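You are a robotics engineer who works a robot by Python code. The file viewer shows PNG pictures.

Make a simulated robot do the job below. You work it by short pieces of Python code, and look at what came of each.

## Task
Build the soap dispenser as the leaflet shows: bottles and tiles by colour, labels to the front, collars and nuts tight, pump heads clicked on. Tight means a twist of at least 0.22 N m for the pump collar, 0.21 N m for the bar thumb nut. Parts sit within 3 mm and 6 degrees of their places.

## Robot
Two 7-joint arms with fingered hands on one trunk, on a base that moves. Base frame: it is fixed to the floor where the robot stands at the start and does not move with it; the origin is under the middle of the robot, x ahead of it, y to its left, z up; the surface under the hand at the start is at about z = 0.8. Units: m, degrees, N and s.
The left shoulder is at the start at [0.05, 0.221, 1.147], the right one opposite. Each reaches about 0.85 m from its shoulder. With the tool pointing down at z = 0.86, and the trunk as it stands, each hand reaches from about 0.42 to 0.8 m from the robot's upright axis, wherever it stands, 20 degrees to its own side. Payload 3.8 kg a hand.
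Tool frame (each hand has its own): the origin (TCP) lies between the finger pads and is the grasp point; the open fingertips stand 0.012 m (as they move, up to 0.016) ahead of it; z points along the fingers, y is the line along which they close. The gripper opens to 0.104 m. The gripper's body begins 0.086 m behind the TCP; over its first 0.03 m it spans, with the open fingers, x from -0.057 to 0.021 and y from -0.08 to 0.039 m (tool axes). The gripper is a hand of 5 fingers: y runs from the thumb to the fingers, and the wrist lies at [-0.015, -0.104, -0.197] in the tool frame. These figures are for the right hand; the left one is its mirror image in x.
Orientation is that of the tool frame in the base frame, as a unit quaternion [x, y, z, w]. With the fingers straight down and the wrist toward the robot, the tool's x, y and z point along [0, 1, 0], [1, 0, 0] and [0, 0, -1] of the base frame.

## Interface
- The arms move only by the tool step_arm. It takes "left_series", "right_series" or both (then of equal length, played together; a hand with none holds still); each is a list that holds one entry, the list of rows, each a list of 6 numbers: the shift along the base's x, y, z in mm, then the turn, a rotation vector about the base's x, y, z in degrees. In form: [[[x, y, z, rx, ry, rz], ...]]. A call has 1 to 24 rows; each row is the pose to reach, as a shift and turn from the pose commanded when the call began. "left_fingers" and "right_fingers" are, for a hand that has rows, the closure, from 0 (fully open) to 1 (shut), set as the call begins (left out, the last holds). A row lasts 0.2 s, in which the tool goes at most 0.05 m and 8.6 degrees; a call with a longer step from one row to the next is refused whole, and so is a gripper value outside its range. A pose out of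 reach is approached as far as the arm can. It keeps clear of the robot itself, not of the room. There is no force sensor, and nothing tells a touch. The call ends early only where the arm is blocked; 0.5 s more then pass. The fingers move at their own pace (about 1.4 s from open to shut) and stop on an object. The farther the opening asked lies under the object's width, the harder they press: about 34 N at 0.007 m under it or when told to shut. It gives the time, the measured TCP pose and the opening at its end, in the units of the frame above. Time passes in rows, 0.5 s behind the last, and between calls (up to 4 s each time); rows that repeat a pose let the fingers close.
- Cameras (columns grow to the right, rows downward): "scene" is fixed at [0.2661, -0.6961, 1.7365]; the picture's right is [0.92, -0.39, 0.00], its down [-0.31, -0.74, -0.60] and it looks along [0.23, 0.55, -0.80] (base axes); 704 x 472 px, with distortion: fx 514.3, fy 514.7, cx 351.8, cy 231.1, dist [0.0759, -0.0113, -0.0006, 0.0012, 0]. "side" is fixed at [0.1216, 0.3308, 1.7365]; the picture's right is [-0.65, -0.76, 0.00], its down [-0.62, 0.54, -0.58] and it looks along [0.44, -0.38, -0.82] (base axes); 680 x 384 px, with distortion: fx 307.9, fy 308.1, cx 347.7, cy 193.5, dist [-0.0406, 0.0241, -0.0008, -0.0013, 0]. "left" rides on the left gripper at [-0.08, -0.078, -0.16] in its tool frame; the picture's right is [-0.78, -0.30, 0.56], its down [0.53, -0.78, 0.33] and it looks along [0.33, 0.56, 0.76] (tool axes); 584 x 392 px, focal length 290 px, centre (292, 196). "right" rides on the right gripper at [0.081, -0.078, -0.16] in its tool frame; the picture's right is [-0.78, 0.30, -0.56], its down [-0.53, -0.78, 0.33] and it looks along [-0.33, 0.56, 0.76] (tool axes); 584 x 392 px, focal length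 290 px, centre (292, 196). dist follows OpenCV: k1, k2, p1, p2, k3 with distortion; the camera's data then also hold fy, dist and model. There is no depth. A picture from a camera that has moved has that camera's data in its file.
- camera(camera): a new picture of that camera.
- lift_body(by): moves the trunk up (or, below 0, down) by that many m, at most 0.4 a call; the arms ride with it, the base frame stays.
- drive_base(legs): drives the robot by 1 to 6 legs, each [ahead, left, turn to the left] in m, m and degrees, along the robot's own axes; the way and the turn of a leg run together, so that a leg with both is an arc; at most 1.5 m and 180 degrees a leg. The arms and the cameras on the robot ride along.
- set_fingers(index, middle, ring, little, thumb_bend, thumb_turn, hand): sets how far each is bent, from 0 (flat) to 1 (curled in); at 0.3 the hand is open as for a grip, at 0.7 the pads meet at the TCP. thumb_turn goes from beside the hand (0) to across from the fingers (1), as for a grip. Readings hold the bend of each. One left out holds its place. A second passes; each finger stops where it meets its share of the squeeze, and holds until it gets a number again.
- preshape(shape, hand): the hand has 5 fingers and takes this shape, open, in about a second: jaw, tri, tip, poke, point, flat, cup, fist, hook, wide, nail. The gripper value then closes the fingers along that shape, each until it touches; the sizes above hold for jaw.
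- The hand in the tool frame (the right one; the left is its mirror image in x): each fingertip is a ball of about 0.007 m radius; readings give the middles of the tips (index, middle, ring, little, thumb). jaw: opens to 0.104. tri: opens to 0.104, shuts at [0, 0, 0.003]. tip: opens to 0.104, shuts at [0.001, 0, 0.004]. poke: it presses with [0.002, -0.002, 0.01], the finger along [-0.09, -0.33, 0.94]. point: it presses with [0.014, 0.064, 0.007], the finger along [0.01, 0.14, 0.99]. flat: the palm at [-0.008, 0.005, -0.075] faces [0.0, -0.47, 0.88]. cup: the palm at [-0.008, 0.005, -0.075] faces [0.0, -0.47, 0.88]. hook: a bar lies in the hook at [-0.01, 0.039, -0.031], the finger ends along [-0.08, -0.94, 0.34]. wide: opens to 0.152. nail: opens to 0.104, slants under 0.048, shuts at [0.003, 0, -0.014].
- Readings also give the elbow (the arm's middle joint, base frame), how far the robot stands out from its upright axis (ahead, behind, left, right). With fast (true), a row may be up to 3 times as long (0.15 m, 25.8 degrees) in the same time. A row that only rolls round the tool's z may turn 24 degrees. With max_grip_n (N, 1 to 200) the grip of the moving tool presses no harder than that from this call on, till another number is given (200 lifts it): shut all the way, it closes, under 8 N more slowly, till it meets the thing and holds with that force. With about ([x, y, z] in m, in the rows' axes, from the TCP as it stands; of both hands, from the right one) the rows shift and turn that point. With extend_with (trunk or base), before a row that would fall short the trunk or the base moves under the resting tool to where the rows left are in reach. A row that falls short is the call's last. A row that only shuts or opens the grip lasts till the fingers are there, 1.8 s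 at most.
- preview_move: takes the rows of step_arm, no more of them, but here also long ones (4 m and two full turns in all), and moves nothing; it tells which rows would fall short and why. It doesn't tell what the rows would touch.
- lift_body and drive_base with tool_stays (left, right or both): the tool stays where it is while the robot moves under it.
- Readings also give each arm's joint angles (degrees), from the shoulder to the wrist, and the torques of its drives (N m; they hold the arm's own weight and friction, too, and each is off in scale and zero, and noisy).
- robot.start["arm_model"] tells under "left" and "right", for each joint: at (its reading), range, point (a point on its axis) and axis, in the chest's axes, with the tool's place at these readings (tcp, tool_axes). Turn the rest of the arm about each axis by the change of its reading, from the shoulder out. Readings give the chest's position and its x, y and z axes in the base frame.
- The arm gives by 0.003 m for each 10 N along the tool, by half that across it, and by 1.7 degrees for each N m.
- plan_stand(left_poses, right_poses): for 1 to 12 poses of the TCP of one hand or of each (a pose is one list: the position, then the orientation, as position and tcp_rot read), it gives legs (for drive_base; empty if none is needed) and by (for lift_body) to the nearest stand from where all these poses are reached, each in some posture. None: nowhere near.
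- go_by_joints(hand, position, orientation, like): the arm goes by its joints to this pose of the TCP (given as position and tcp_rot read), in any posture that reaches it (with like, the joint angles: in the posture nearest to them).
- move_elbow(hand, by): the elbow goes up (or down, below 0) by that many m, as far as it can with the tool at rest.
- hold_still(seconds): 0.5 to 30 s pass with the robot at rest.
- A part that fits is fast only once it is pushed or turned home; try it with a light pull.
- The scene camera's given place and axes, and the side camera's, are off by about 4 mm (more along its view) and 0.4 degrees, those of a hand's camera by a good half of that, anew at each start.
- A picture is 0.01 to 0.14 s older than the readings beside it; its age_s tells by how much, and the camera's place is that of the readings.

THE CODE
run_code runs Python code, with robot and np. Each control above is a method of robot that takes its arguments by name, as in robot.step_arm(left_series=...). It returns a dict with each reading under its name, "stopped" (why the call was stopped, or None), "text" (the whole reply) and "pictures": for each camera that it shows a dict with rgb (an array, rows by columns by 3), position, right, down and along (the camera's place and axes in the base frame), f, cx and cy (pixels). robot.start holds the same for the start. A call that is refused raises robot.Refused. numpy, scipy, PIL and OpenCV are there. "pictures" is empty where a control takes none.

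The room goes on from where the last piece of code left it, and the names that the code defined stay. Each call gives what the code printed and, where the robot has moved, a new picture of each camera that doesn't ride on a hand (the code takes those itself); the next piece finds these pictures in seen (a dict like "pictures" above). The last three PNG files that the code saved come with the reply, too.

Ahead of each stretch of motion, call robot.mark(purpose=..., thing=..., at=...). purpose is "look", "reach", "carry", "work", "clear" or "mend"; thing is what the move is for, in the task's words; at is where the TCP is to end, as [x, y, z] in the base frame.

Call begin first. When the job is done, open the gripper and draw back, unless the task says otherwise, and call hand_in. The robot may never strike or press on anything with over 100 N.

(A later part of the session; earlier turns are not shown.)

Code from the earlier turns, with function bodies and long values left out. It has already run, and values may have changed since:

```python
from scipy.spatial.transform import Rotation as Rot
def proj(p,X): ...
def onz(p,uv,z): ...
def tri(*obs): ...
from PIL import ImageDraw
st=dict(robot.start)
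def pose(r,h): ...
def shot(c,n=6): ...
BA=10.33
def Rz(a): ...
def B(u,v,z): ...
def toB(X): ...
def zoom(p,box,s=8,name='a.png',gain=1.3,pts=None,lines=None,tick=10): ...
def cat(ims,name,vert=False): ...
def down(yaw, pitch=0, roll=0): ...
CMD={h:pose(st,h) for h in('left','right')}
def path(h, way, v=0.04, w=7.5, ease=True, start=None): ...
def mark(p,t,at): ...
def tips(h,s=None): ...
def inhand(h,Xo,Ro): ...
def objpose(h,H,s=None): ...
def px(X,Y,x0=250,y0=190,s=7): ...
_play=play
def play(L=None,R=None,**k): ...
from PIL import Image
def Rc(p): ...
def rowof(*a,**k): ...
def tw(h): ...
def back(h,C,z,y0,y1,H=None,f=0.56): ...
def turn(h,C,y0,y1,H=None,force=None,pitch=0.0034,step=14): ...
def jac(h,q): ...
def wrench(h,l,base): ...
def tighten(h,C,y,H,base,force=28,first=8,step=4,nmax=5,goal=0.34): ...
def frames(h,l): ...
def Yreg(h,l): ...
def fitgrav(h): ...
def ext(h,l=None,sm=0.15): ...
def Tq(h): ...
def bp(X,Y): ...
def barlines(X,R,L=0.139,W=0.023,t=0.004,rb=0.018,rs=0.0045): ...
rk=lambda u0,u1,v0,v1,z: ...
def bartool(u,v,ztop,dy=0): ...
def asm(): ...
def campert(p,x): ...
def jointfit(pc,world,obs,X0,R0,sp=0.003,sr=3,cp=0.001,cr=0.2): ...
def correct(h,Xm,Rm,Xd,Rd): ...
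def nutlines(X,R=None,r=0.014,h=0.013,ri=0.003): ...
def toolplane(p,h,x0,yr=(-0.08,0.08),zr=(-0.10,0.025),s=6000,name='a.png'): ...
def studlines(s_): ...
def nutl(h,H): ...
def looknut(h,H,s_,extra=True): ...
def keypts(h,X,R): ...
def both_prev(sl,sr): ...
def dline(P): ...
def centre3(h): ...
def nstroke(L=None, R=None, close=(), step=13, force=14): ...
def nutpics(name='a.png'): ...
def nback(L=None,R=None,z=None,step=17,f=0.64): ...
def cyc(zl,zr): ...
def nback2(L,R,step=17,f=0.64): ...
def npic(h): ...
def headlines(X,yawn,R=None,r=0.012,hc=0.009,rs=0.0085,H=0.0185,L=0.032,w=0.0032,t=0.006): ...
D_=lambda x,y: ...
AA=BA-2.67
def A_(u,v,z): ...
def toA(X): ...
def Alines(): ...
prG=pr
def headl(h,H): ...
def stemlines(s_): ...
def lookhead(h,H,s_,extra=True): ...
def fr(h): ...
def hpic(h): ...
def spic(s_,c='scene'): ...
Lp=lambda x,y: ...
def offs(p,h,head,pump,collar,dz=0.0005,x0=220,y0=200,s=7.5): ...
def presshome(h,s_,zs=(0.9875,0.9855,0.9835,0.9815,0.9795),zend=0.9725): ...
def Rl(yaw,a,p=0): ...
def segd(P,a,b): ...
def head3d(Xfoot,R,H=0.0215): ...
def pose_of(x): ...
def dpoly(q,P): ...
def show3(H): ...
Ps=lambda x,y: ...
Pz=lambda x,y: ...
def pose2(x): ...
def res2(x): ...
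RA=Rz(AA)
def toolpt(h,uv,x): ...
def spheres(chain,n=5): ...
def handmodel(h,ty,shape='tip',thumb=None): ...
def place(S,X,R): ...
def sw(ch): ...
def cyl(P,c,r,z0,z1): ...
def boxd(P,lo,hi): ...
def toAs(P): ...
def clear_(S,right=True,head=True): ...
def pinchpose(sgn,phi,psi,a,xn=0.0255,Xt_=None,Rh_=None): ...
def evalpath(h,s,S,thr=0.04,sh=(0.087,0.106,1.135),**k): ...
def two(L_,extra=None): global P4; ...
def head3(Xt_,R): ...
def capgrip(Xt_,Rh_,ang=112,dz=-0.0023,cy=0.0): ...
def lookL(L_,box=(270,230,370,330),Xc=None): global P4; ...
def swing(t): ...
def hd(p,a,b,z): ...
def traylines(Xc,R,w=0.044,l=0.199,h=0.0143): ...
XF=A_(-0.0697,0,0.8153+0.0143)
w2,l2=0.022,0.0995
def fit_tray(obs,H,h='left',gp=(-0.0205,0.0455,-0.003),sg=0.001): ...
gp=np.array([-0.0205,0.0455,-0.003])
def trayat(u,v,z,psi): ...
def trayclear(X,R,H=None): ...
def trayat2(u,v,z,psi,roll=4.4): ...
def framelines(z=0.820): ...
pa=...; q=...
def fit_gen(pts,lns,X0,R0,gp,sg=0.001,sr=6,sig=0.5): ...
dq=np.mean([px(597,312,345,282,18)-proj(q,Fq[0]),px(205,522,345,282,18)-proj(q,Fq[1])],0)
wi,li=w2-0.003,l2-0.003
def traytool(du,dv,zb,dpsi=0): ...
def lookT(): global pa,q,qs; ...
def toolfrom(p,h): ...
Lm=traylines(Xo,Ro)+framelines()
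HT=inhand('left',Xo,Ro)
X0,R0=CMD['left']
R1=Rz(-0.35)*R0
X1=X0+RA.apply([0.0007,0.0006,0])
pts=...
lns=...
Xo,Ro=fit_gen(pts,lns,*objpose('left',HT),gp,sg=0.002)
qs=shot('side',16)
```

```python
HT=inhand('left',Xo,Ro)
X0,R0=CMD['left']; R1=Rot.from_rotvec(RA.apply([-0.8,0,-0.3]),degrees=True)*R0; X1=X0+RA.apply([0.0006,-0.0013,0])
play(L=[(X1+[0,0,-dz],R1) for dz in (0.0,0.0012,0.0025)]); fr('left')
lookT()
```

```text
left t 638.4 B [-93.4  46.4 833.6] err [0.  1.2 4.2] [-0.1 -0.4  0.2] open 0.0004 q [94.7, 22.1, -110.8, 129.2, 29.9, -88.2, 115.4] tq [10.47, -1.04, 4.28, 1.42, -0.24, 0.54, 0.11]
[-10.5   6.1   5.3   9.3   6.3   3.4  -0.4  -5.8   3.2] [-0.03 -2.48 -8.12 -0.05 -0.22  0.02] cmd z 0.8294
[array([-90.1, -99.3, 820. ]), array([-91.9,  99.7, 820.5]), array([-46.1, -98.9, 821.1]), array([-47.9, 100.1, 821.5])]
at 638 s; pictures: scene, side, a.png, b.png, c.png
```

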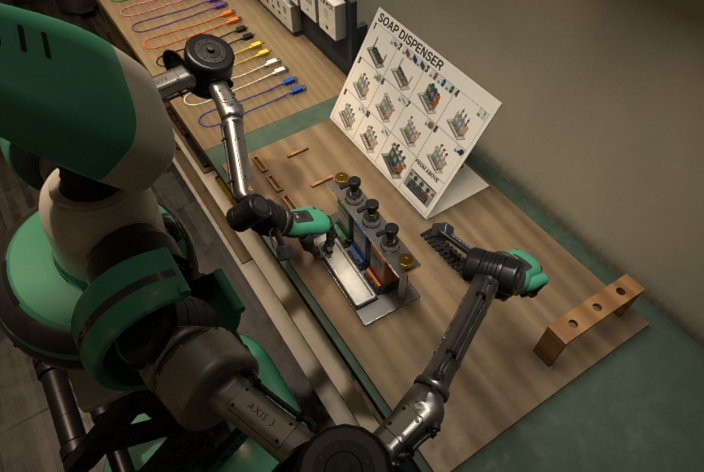

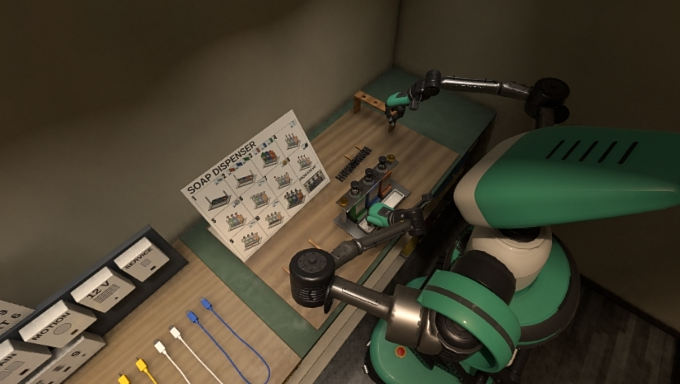

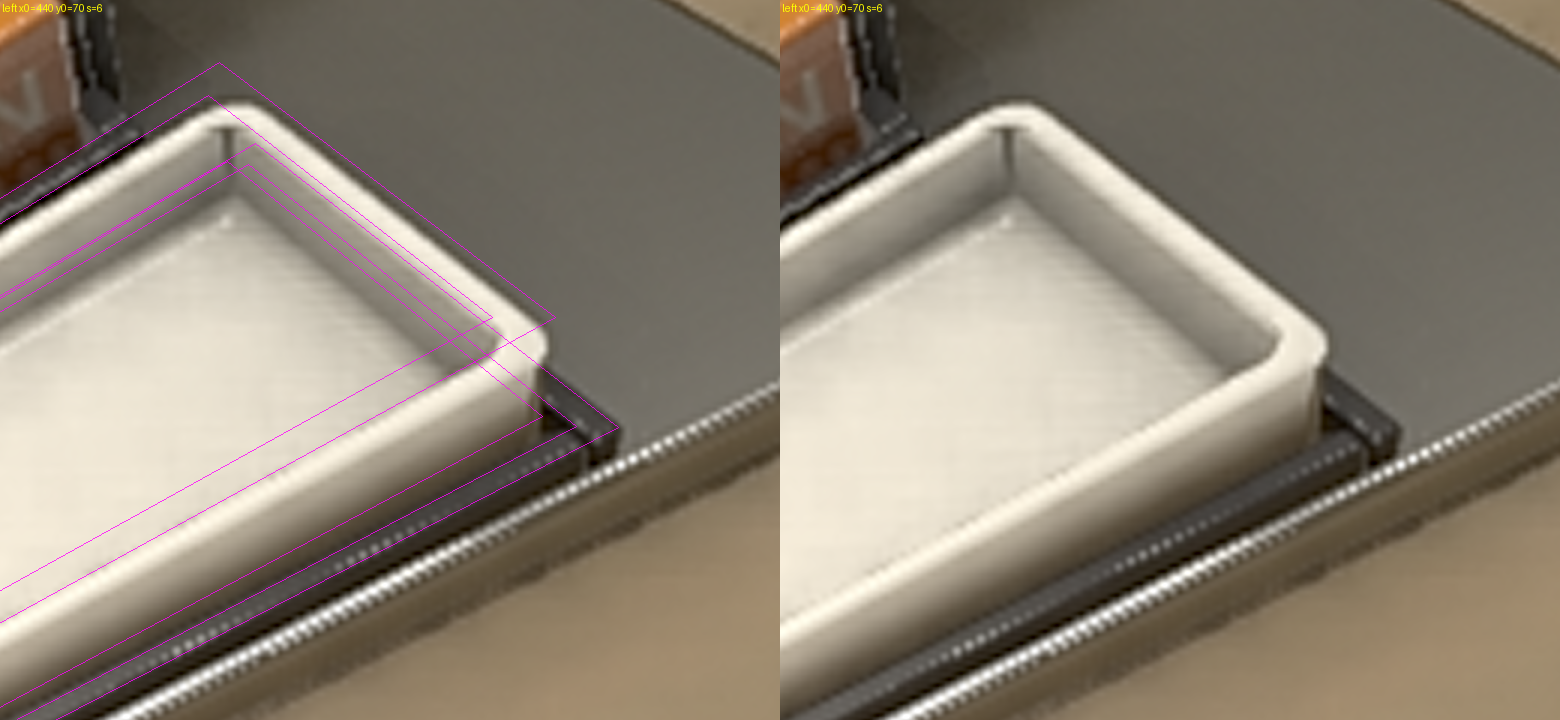

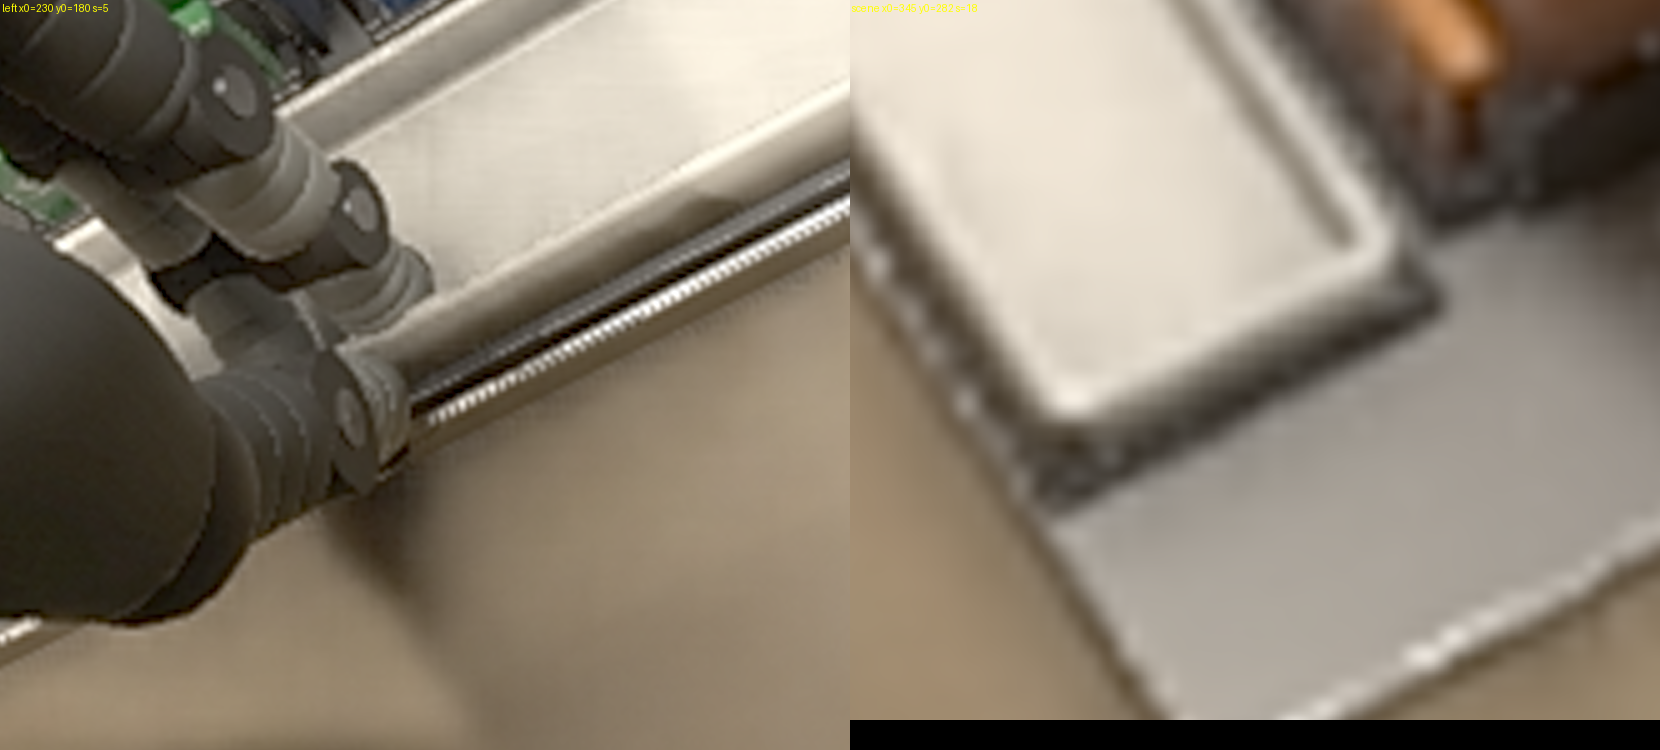

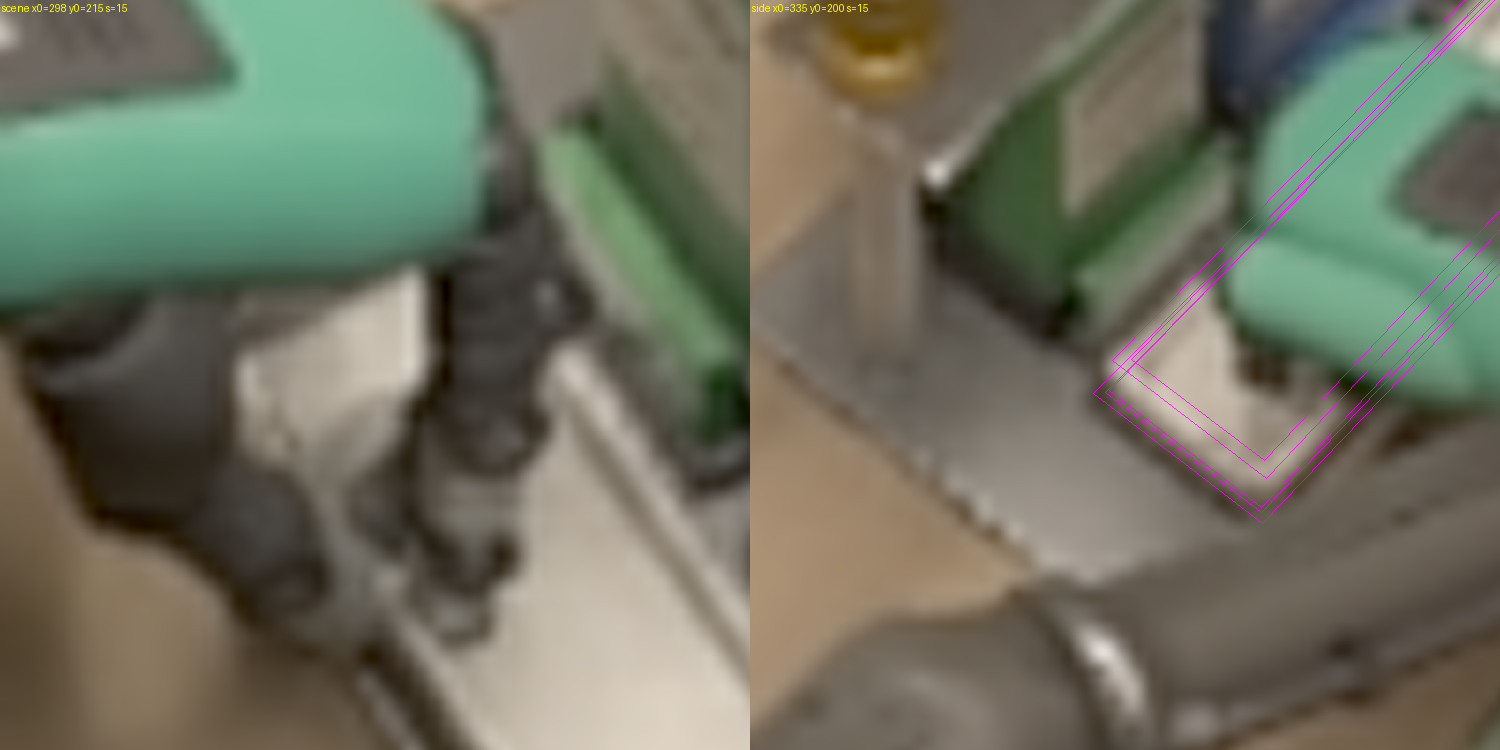

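```python
X0,R0=CMD['left']; X1=X0+RA.apply([0,-0.0003,0.003])
play(L=[(X1,R0)]); fr('left')
mark('clear','drip tray',X1+[0,0,0.03])
play(L=[(X1,R0)]*2,lf=0.85); fr('left')
play(L=[(X1+[0,0,z],R0) for z in (0.005,0.015,0.026)]); fr('left')
pa=shot('left',5); qs=shot('side',12); q=shot('scene',8)
Lm=traylines(XF,RA)+framelines()
zoom(pa,(200,40,584,340),3.8,'a.png',gain=1.5,lines=Lm)
cat([zoom(qs,(352,205,392,240),20,None,gain=1.6),zoom(qs,(352,205,392,240),20,None,gain=1.6,lines=Lm)],'b.png')
cat([zoom(q,(295,205,395,325),7,None,gain=1.2,lines=Lm),zoom(q,(295,205,395,325),7,None,gain=1.2)],'c.png')
```

```text
left t 638.8 B [-93.6  46.4 833.8] err [-0.2  1.5  1.4] [-0.1 -0.2  0.2] open 0.0004 q [94.7, 22.1, -110.7, 129.4, 30.1, -88.4, 115.3] tq [11.84, -0.62, 6.01, 0.95, -0.51, 0.49, 0.19]
[-10.5   6.1   5.3   9.3   6.3   3.4  -0.4  -5.8   3.2] [ 0.8  -2.64 -4.43 -0.05  0.02  0.07] cmd z 0.8324
left t 640.5 B [-93.7  45.3 832.9] err [-0.1  0.4  0.5] [-0.1 -0.2  0.1] open 0.0175 q [94.6, 22.1, -110.8, 129.3, 29.9, -88.2, 115.3] tq [13.56, -0.13, 6.87, 1.16, -0.78, -0.2, 0.07]
[ -9.   15.    3.8   7.8  15.2   2.9   1.1 -15.8   2.7] [-0.27  0.3   0.51 -0.02  0.01  0.  ] cmd z 0.8324
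left t 641.6 B [-93.3  45.  860.4] err [0.3 0.2 2. ] [-0.1 -0.2  0.1] open 0.0175 q [98.0, 22.9, -107.7, 131.5, 34.7, -89.5, 114.2] tq [12.52, -0.99, 6.45, 0.44, -0.74, -0.26, 0.07]
[ -9.   15.    3.8   7.8  15.2   2.9   1.1 -15.8   2.7] [ 0.05 -0.5  -1.34  0.11 -0.09  0.12] cmd z 0.8584
at 642 s; pictures: scene, side, a.png, b.png, c.png
```

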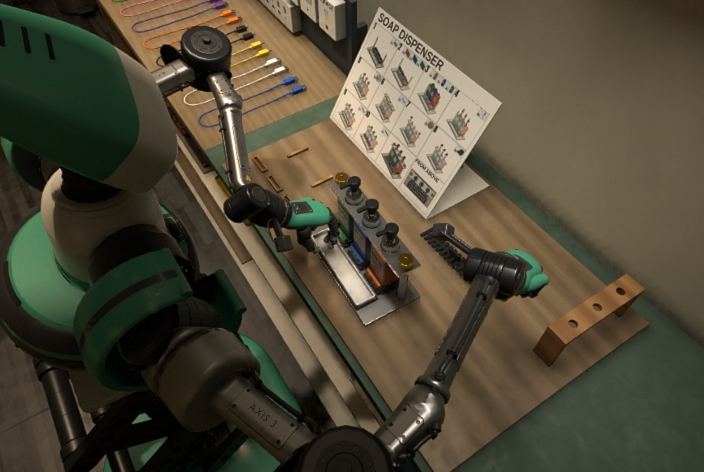

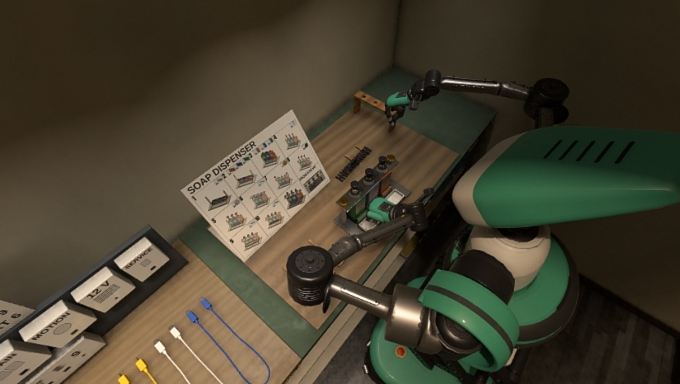

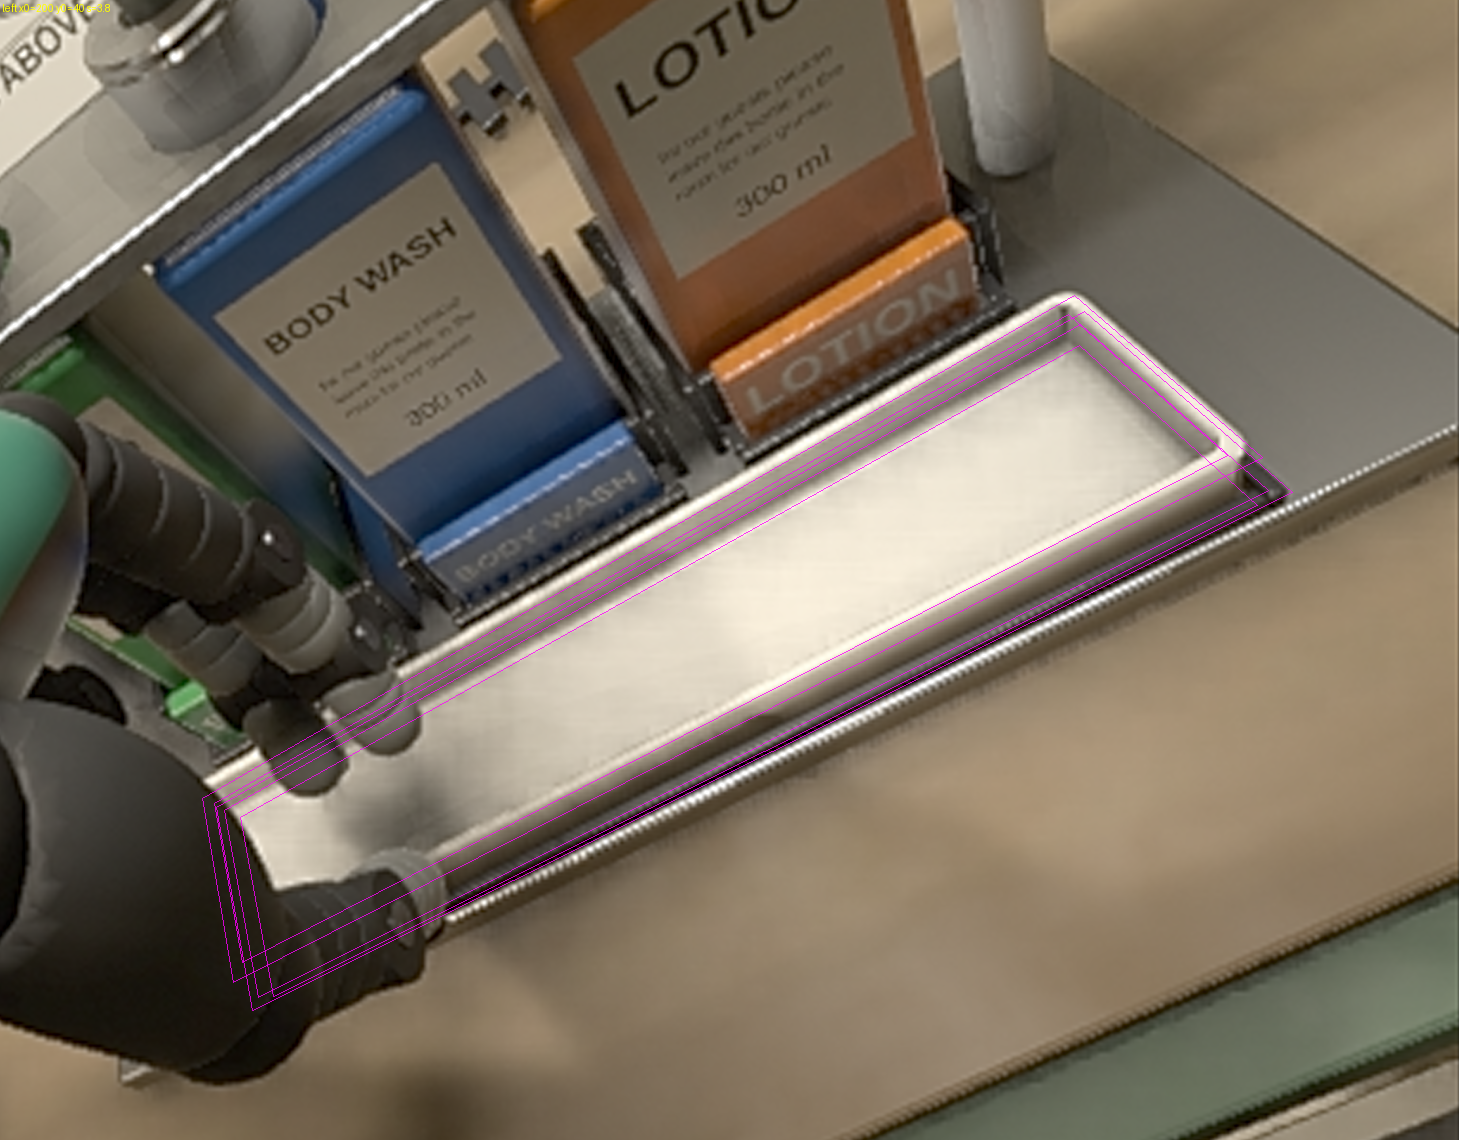

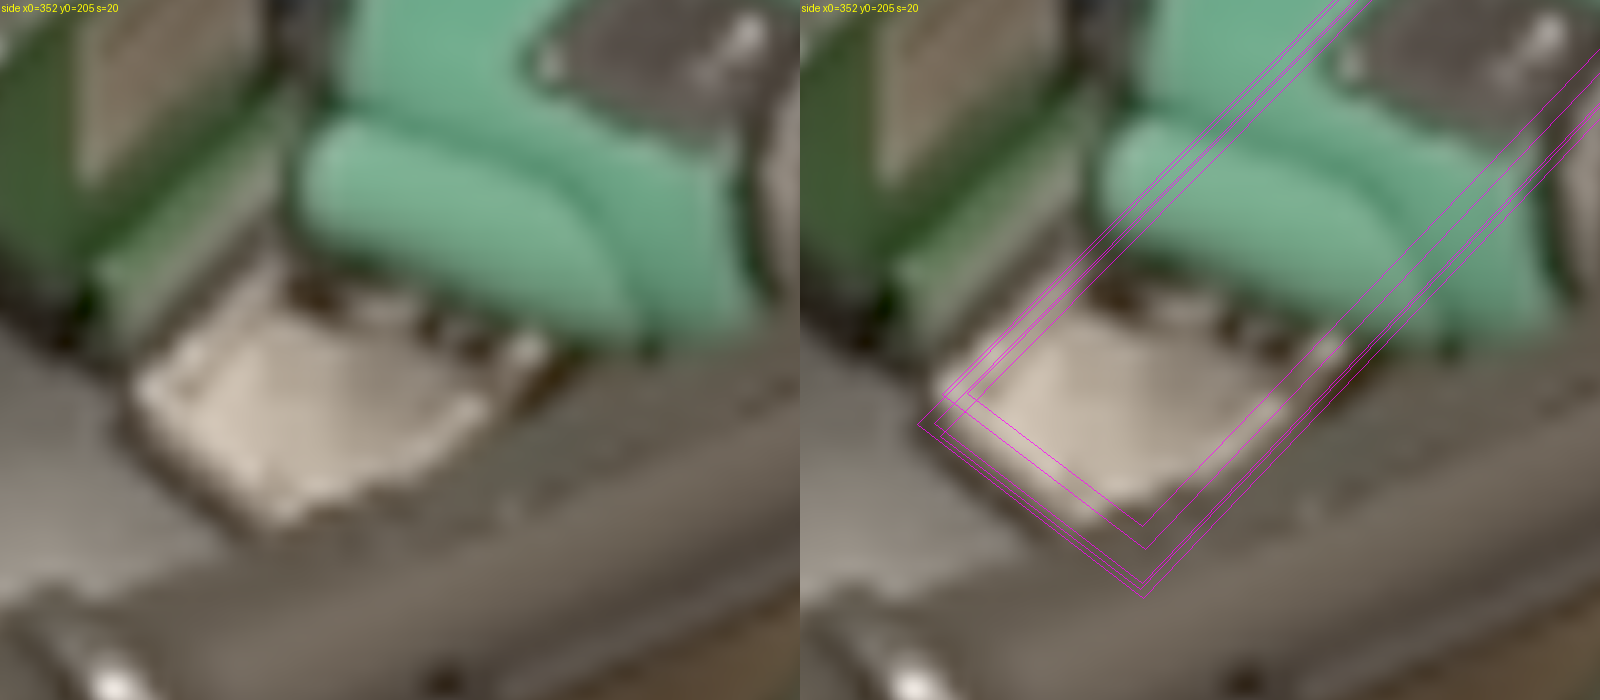

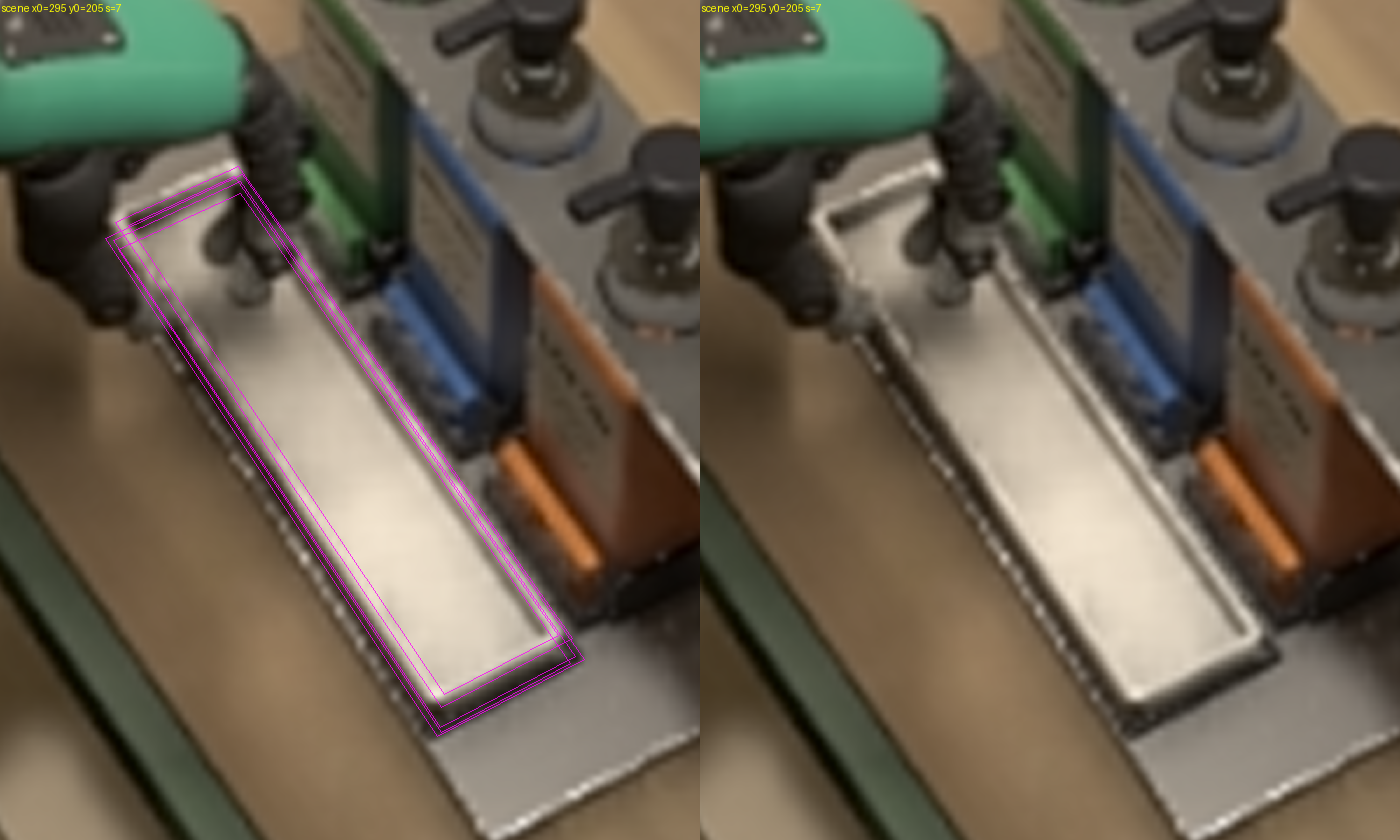

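```python
from scipy.ndimage import map_coordinates
def prof(p,v,us=-0.0925,zs=np.arange(0.806,0.842,0.00025)):
    g=np.asarray(p['rgb'],float).mean(2); o=[]
    for z in zs:
        uv=proj(p,np.array([A_(us,v+d,z) for d in np.linspace(-0.004,0.004,9)])); o.append(map_coordinates(g,[uv[:,1]-0.5,uv[:,0]-0.5],order=1).mean())
    return np.array(o)
vs=np.arange(0.055,-0.1,-0.0005); zs=np.arange(0.845,0.803,-0.00025)
g=np.asarray(pa['rgb'],float); im=np.zeros((len(zs),len(vs),3))
for i,z in enumerate(zs):
    uv=proj(pa,np.array([A_(-0.0925,v,z) for v in vs]))
    for c in range(3): im[i,:,c]=map_coordinates(g[...,c],[uv[:,1]-0.5,uv[:,0]-0.5],order=1)
I=Image.fromarray((255*(im/255)**(1/1.5)).astype(np.uint8)).resize((len(vs)*5,len(zs)*4),Image.BICUBIC); d=ImageDraw.Draw(I)
for z in (0.81,0.8153,0.82,0.825,0.83,0.835): y=(0.845-z)/0.00025*4; d.line([(0,y),(40,y)],fill=(255,0,255)); d.line([(I.width-40,y),(I.width,y)],fill=(255,0,255)); d.text((42,y-5),'%.4f'%z,fill=(255,255,0))
I.save('a.png')
```

```text
at 642 s; pictures: a.png
```

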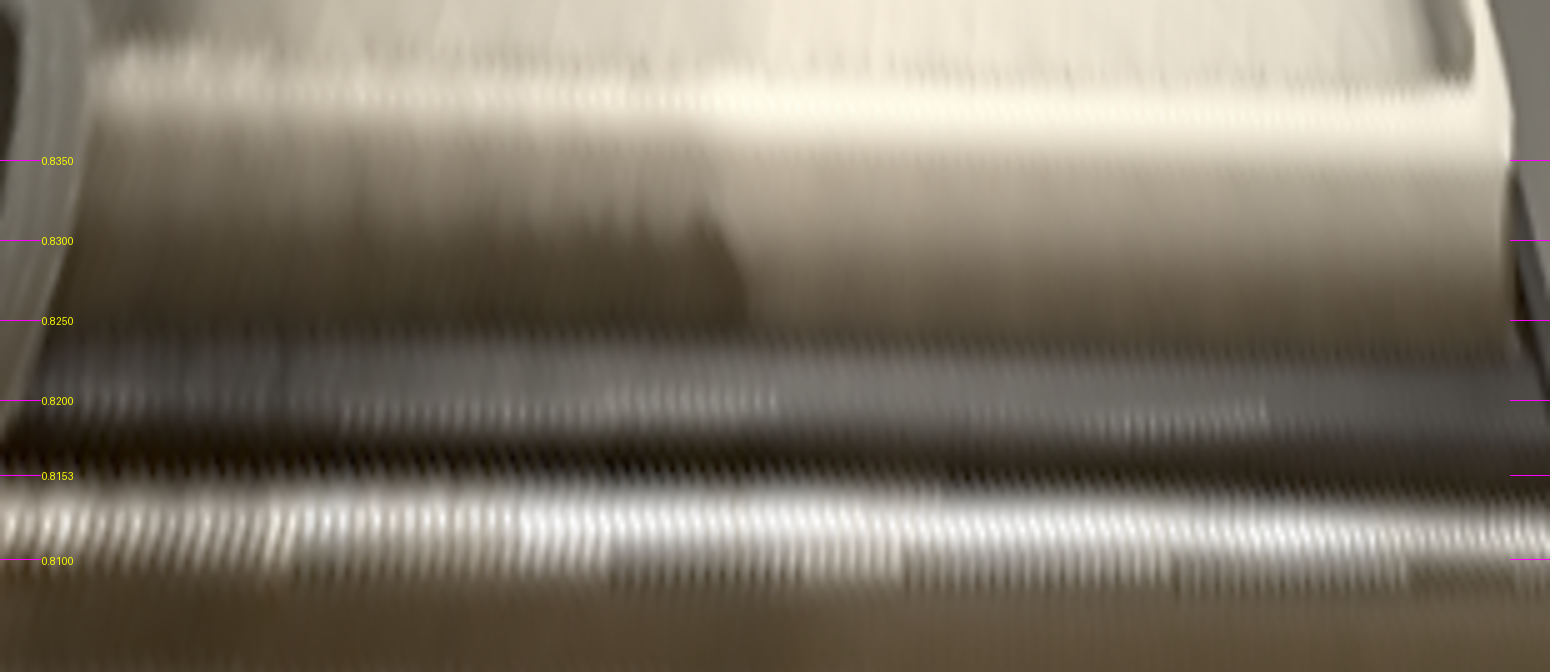

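```python
print(prG['position'])
uv=proj(prG,B(0.141,-0.113,0.82)); print(uv)
zoom(prG,(0,0,584,392),2.5,'a.png',gain=1.4)
uv=proj(q,B(0.141,-0.113,0.82)); print(uv)
cat([zoom(q,(410,215,500,305),8,None,gain=1.6),zoom(qs,(325,135,385,195),12,None,gain=1.6)],'b.png')
```

```text
[ 0.6544 -0.2495  1.0293]
[177.5681 228.4126]
[455.8269 257.7648]
at 642 s; pictures: a.png, b.png
```

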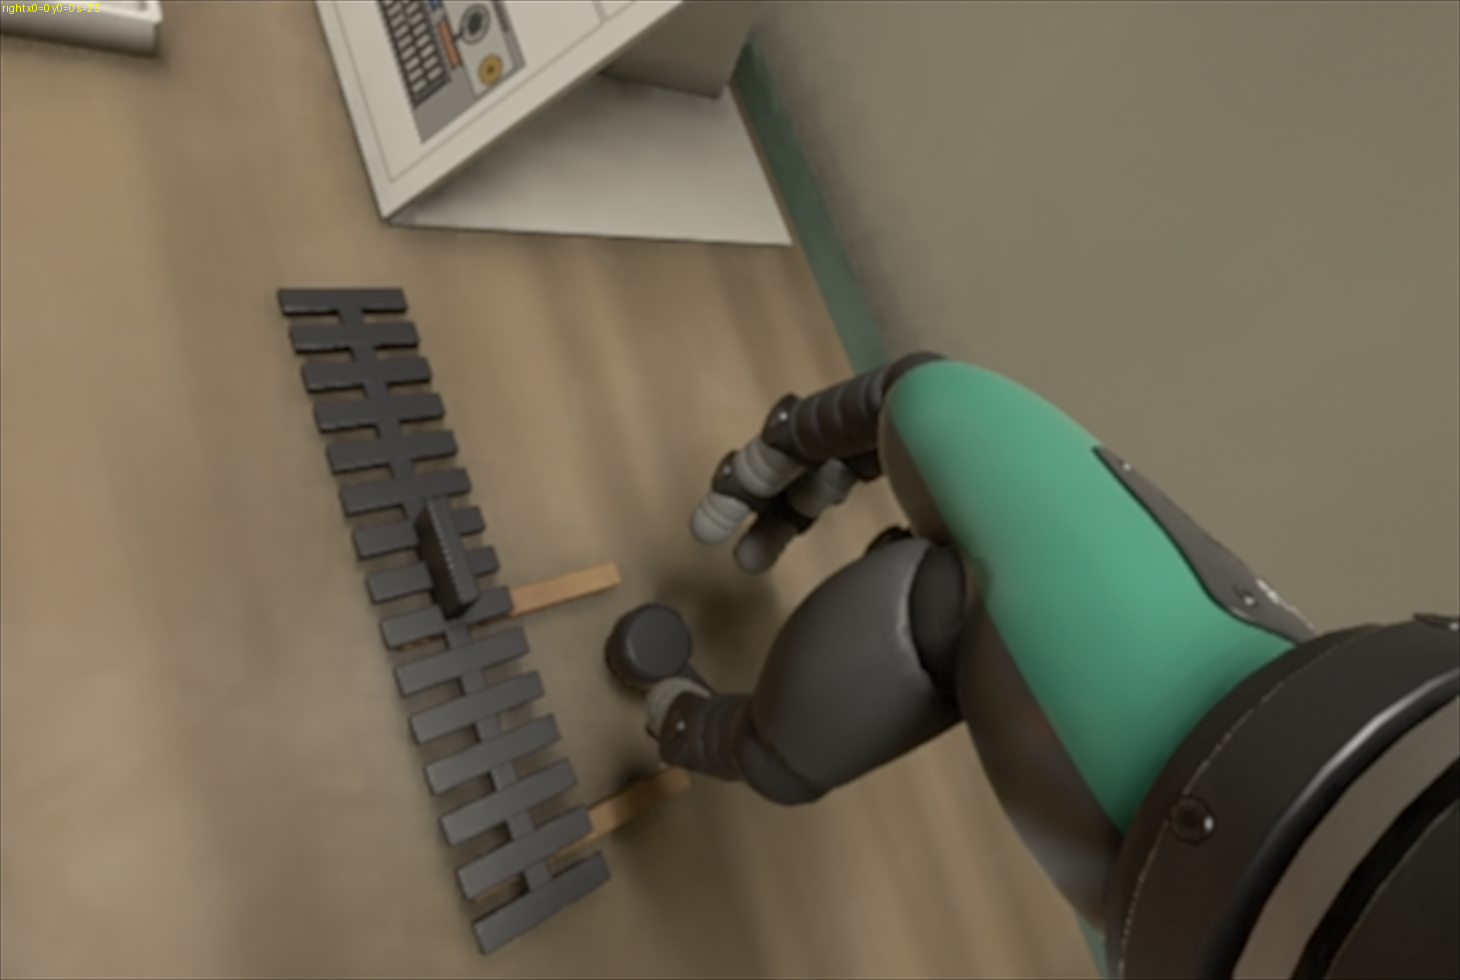

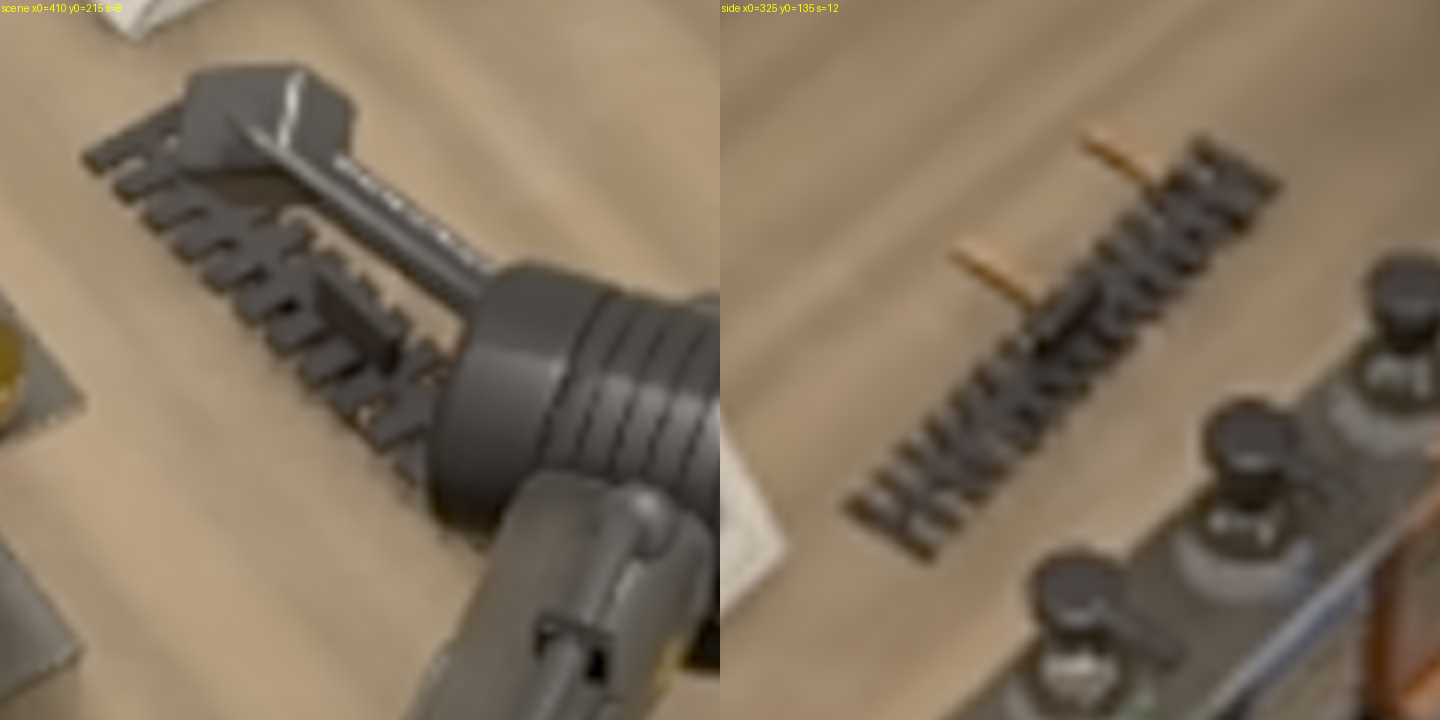

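```python
Z=lambda u: np.array(u)/2.5
for n,a,b in (('FL',(278,290),(210,565)),('BL',(405,288),(122,510)),('FR',(484,951),(564,183)),('BR',(610,877),(480,135)),('finL',(432,501),(320,340)),('finR',(465,611),(378,288))):
    r=tri((prG,Z(a)),(qs,px(*b,325,135,12))); r=r[0] if isinstance(r,tuple) else r; print(n,(toB(r)*1000).round(1))
for n,a,b in (('FL',(278,290),(82,158)),('finL',(432,501),(316,268)),('finR',(465,611),(398,345))):
    r=tri((prG,Z(a)),(q,px(*b,410,215,8))); r=r[0] if isinstance(r,tuple) else r; print(n,(toB(r)*1000).round(1))
cat([zoom(prG,(150,180,230,270),9,None,gain=2.2),zoom(prG,(170,290,280,390),8,None,gain=2.0)],'a.png')
SRt=handmodel('right',14,'tri')
for p_ in (0,5,8):
    print(p_,{k:round(v*1000) for k,v in clear_(place(SRt,B(0.141,-0.113,0.835),down(BA,p_)),right=False,head=False).items()},{k:round(v*1000) for k,v in clear_(place(handmodel('right',7,'tri'),A_(-0.0697,0,0.838),down(AA,p_)),right=False,head=False).items()})
```

```text
FL [120.2 -17.8 811. ]
BL [156.1 -17.3 811. ]
FR [ 122.5 -207.5  824.7]
BR [ 157.9 -207.7  824.6]
finL [138.3 -96.3 834.1]
finR [ 139.  -127.2  831.4]
FL [121.8 -16.  808.3]
finL [138.2 -94.6 833.8]
finR [ 136.4 -127.5  840.1]
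0 {'bar': 43, 'board': 4, 'collar': 50, 'nut': 43, 'heads': 29} {'bar': 3, 'board': 7, 'collar': 18, 'nut': 65, 'heads': 28}
5 {'bar': 30, 'board': 4, 'collar': 36, 'nut': 28, 'heads': 13} {'bar': 6, 'board': 7, 'collar': 24, 'nut': 69, 'heads': 34}
8 {'bar': 21, 'board': 3, 'collar': 27, 'nut': 18, 'heads': 4} {'bar': 7, 'board': 7, 'collar': 27, 'nut': 72, 'heads': 38}
at 642 s; pictures: a.png
```

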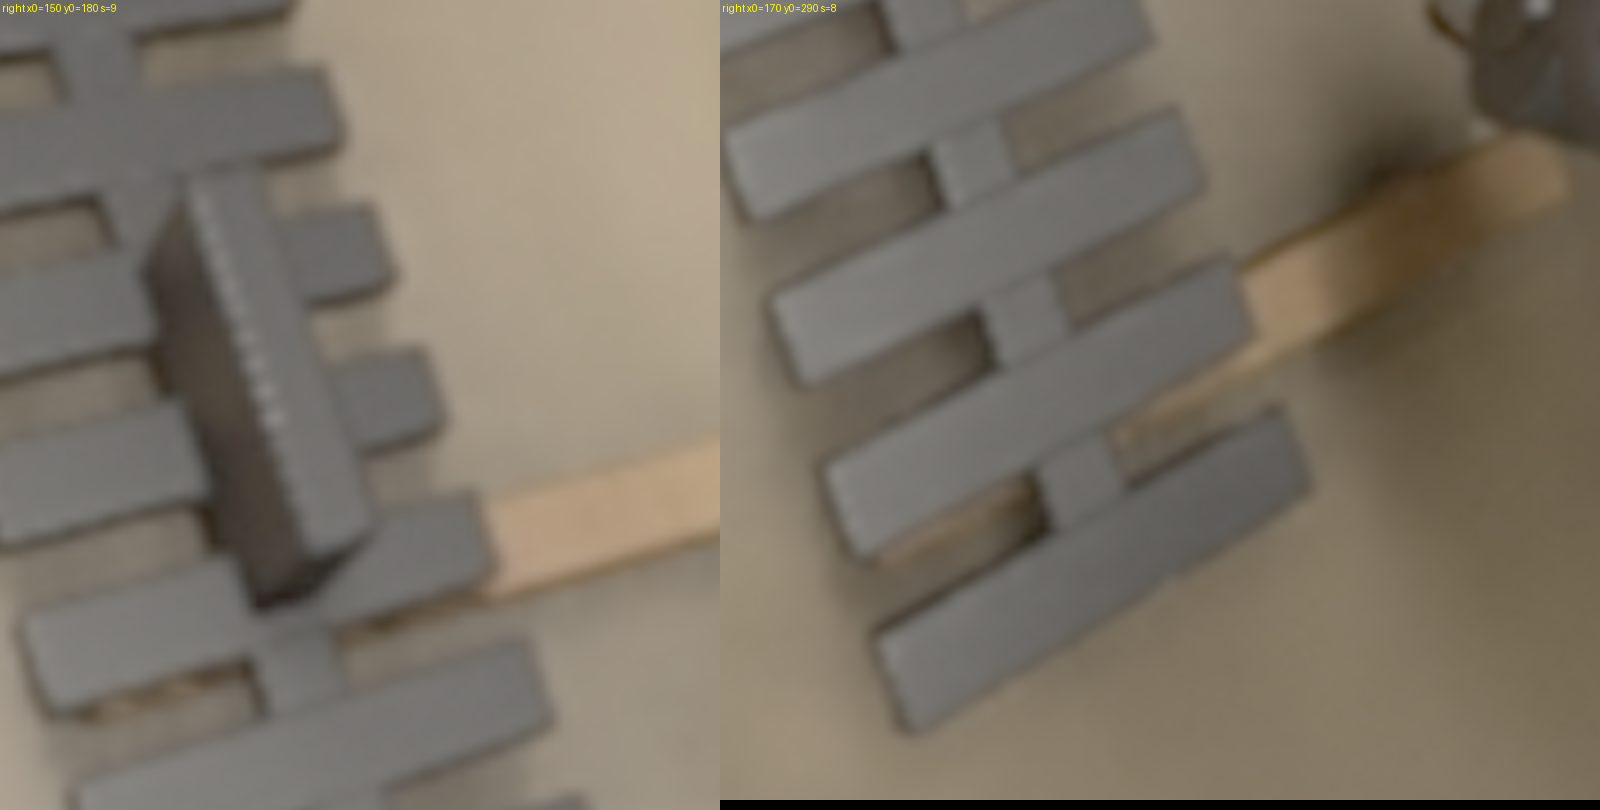

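```python
_cl=clear_
def clear2(S):
    d=_cl(S,right=False,head=False); P=toAs(S[:,:3]); r=S[:,3]; v=-0.0675
    d['heads']=min(d['heads'],(cyl(P,(0,v),0.012,0.95,0.988)-r).min(),(boxd(P,(-0.033,v-0.004,0.977),(0,v+0.004,0.988))-r).min())
    d['tiles']=(boxd(P,(-0.038,-0.096,0.81),(-0.03,0.096,0.843))-r).min(); d.pop('board'); return d
RGr=down(BA+0.7,2,-4)
XGr=B(0.1387,-0.112,0.834)
print({k:round(v*1000) for k,v in clear2(place(SRt,XGr,RGr)).items()})
sr=path('right',[(B(0.128,-0.17,0.925),down(BA+3,1,-2)),(XGr-RGr.apply([0,0,0.034]),RGr)],v=0.03)
X0,R0=CMD['left']
sl_=path('left',[(A_(-0.098,0.10,0.885),down(AA-15,3)),(A_(-0.075,0.205,0.905),down(AA-52,0))],v=0.03)
n=max(len(sr),len(sl_)); a=sl_+[sl_[-1]]*(n-len(sl_)); b=sr+[sr[-1]]*(n-len(sr))
SLo=handmodel('left',15,'tri')
cl=[round(1000*min(clear2(place(SLo,X,R)).values())) for X,R in a]; cr=[round(1000*min(clear2(place(SRt,X,R)).values())) for X,R in b]
print(cl,cr,[round(float(np.linalg.norm(keypts('left',X,R)[1]-[0.087,0.106,1.135])),3) for X,R in a])
if both_prev(a,b) and min(cl+cr)>12:
    mark('reach','grate',XGr)
    _play(L=a,R=b,rf=0.84)
    pr=shot('right',6); zoom(pr,(0,0,584,392),2.5,'a.png',gain=1.5,pts=[XGr])
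```

```text
{'bar': 36, 'collar': 35, 'nut': 35, 'heads': 14, 'tiles': 133}
[22, 24, 25, 21, 17, 19, 28, 36, 40] [122, 103, 88, 79, 63, 51, 38, 33, 33] [0.3, 0.281, 0.267, 0.263, 0.265, 0.272, 0.284, 0.295, 0.3]
every row is in reach
left t 643.9 B [-71.5 201.9 907. ] err [-0.5 -0.8  2. ] [-0.4  0.1  0.3] open 0.0171 q [116.2, 70.3, -116.3, 133.3, 81.6, -42.2, 10.5] tq [10.22, -2.22, 7.59, -0.56, -0.16, 0.87, 0.14]
right t 643.9 B [ 136.2 -111.6  870. ] err [-1.  -2.2  2.1] [0.3 0.1 0.2] open 0.0102 q [113.2, 44.7, -121.5, 98.5, 56.8, -50.3, 69.7] tq [10.54, -0.5, 9.48, -1.51, -0.37, 0.53, 0.28]
at 644 s; pictures: scene, side, a.png
```

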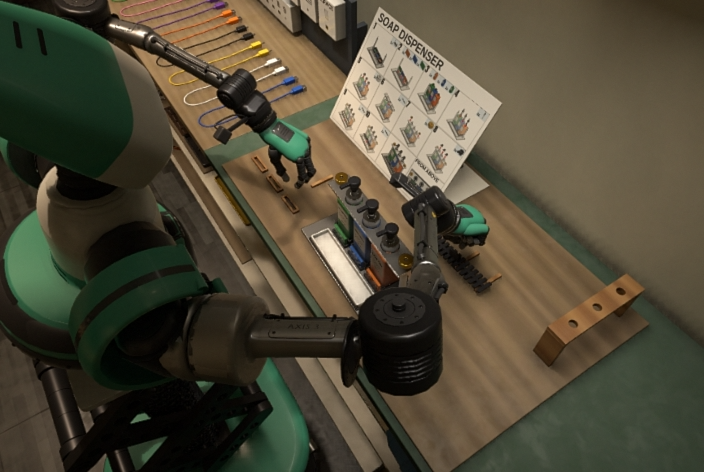

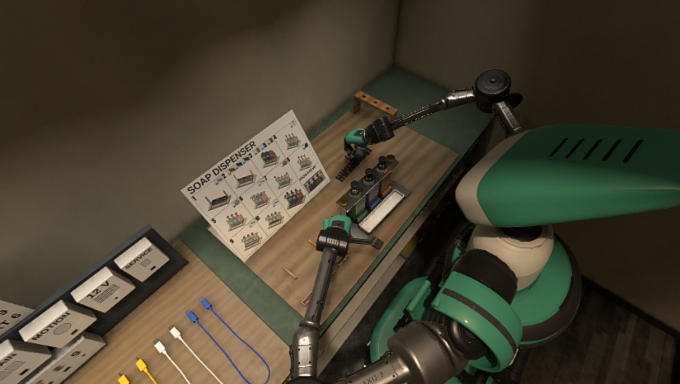

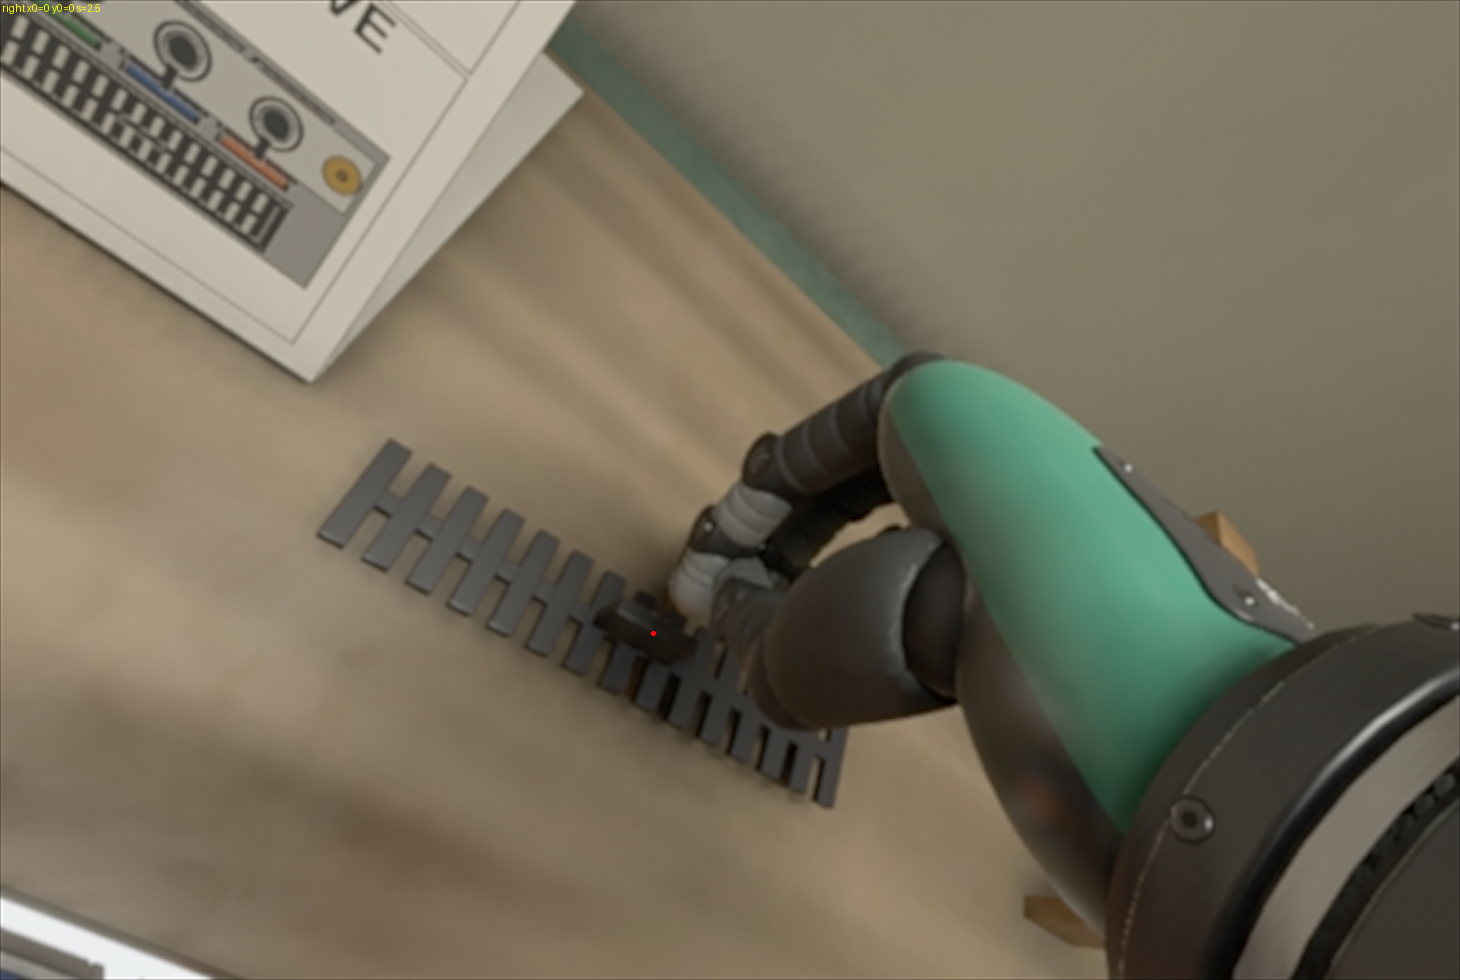

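```python
print(st['right_bend'],st['right_shape'],np.round(np.array(st['right_fingertips'])*1000,1))
for n,a,b in (('FL',(278,290),(317,535)),('BL',(405,288),(391,438)),('FR',(484,951),(834,806))):
    r=tri((prG,Z(a)),(pr,Z(b))); r=r[0] if isinstance(r,tuple) else r; print(n,(toB(r)*1000).round(1))
pr2=shot('right',6)
cat([zoom(pr2,(230,200,330,290),8,None,gain=2.4),zoom(pr2,(230,200,330,290),8,None,gain=2.4,pts=list(tips('right')[[0,1,4]])+[B(0.1383,-0.0963,0.834),B(0.139,-0.1272,0.836)])],'a.png')
```

```text
[0.72, 0.71, 0.95, 0.96, 0.79, 1.0] tri [[  7.1   4.    0.7]
 [ -9.7   6.4  -0.1]
 [-25.2  -7.1 -55.9]
 [-36.   -7.6 -61.5]
 [  0.6   8.9  -5.7]]
FL [121.1 -17.5 811.2]
BL [157.3 -17.1 811.5]
FR [ 122.6 -206.3  828. ]
at 646 s; pictures: a.png
```

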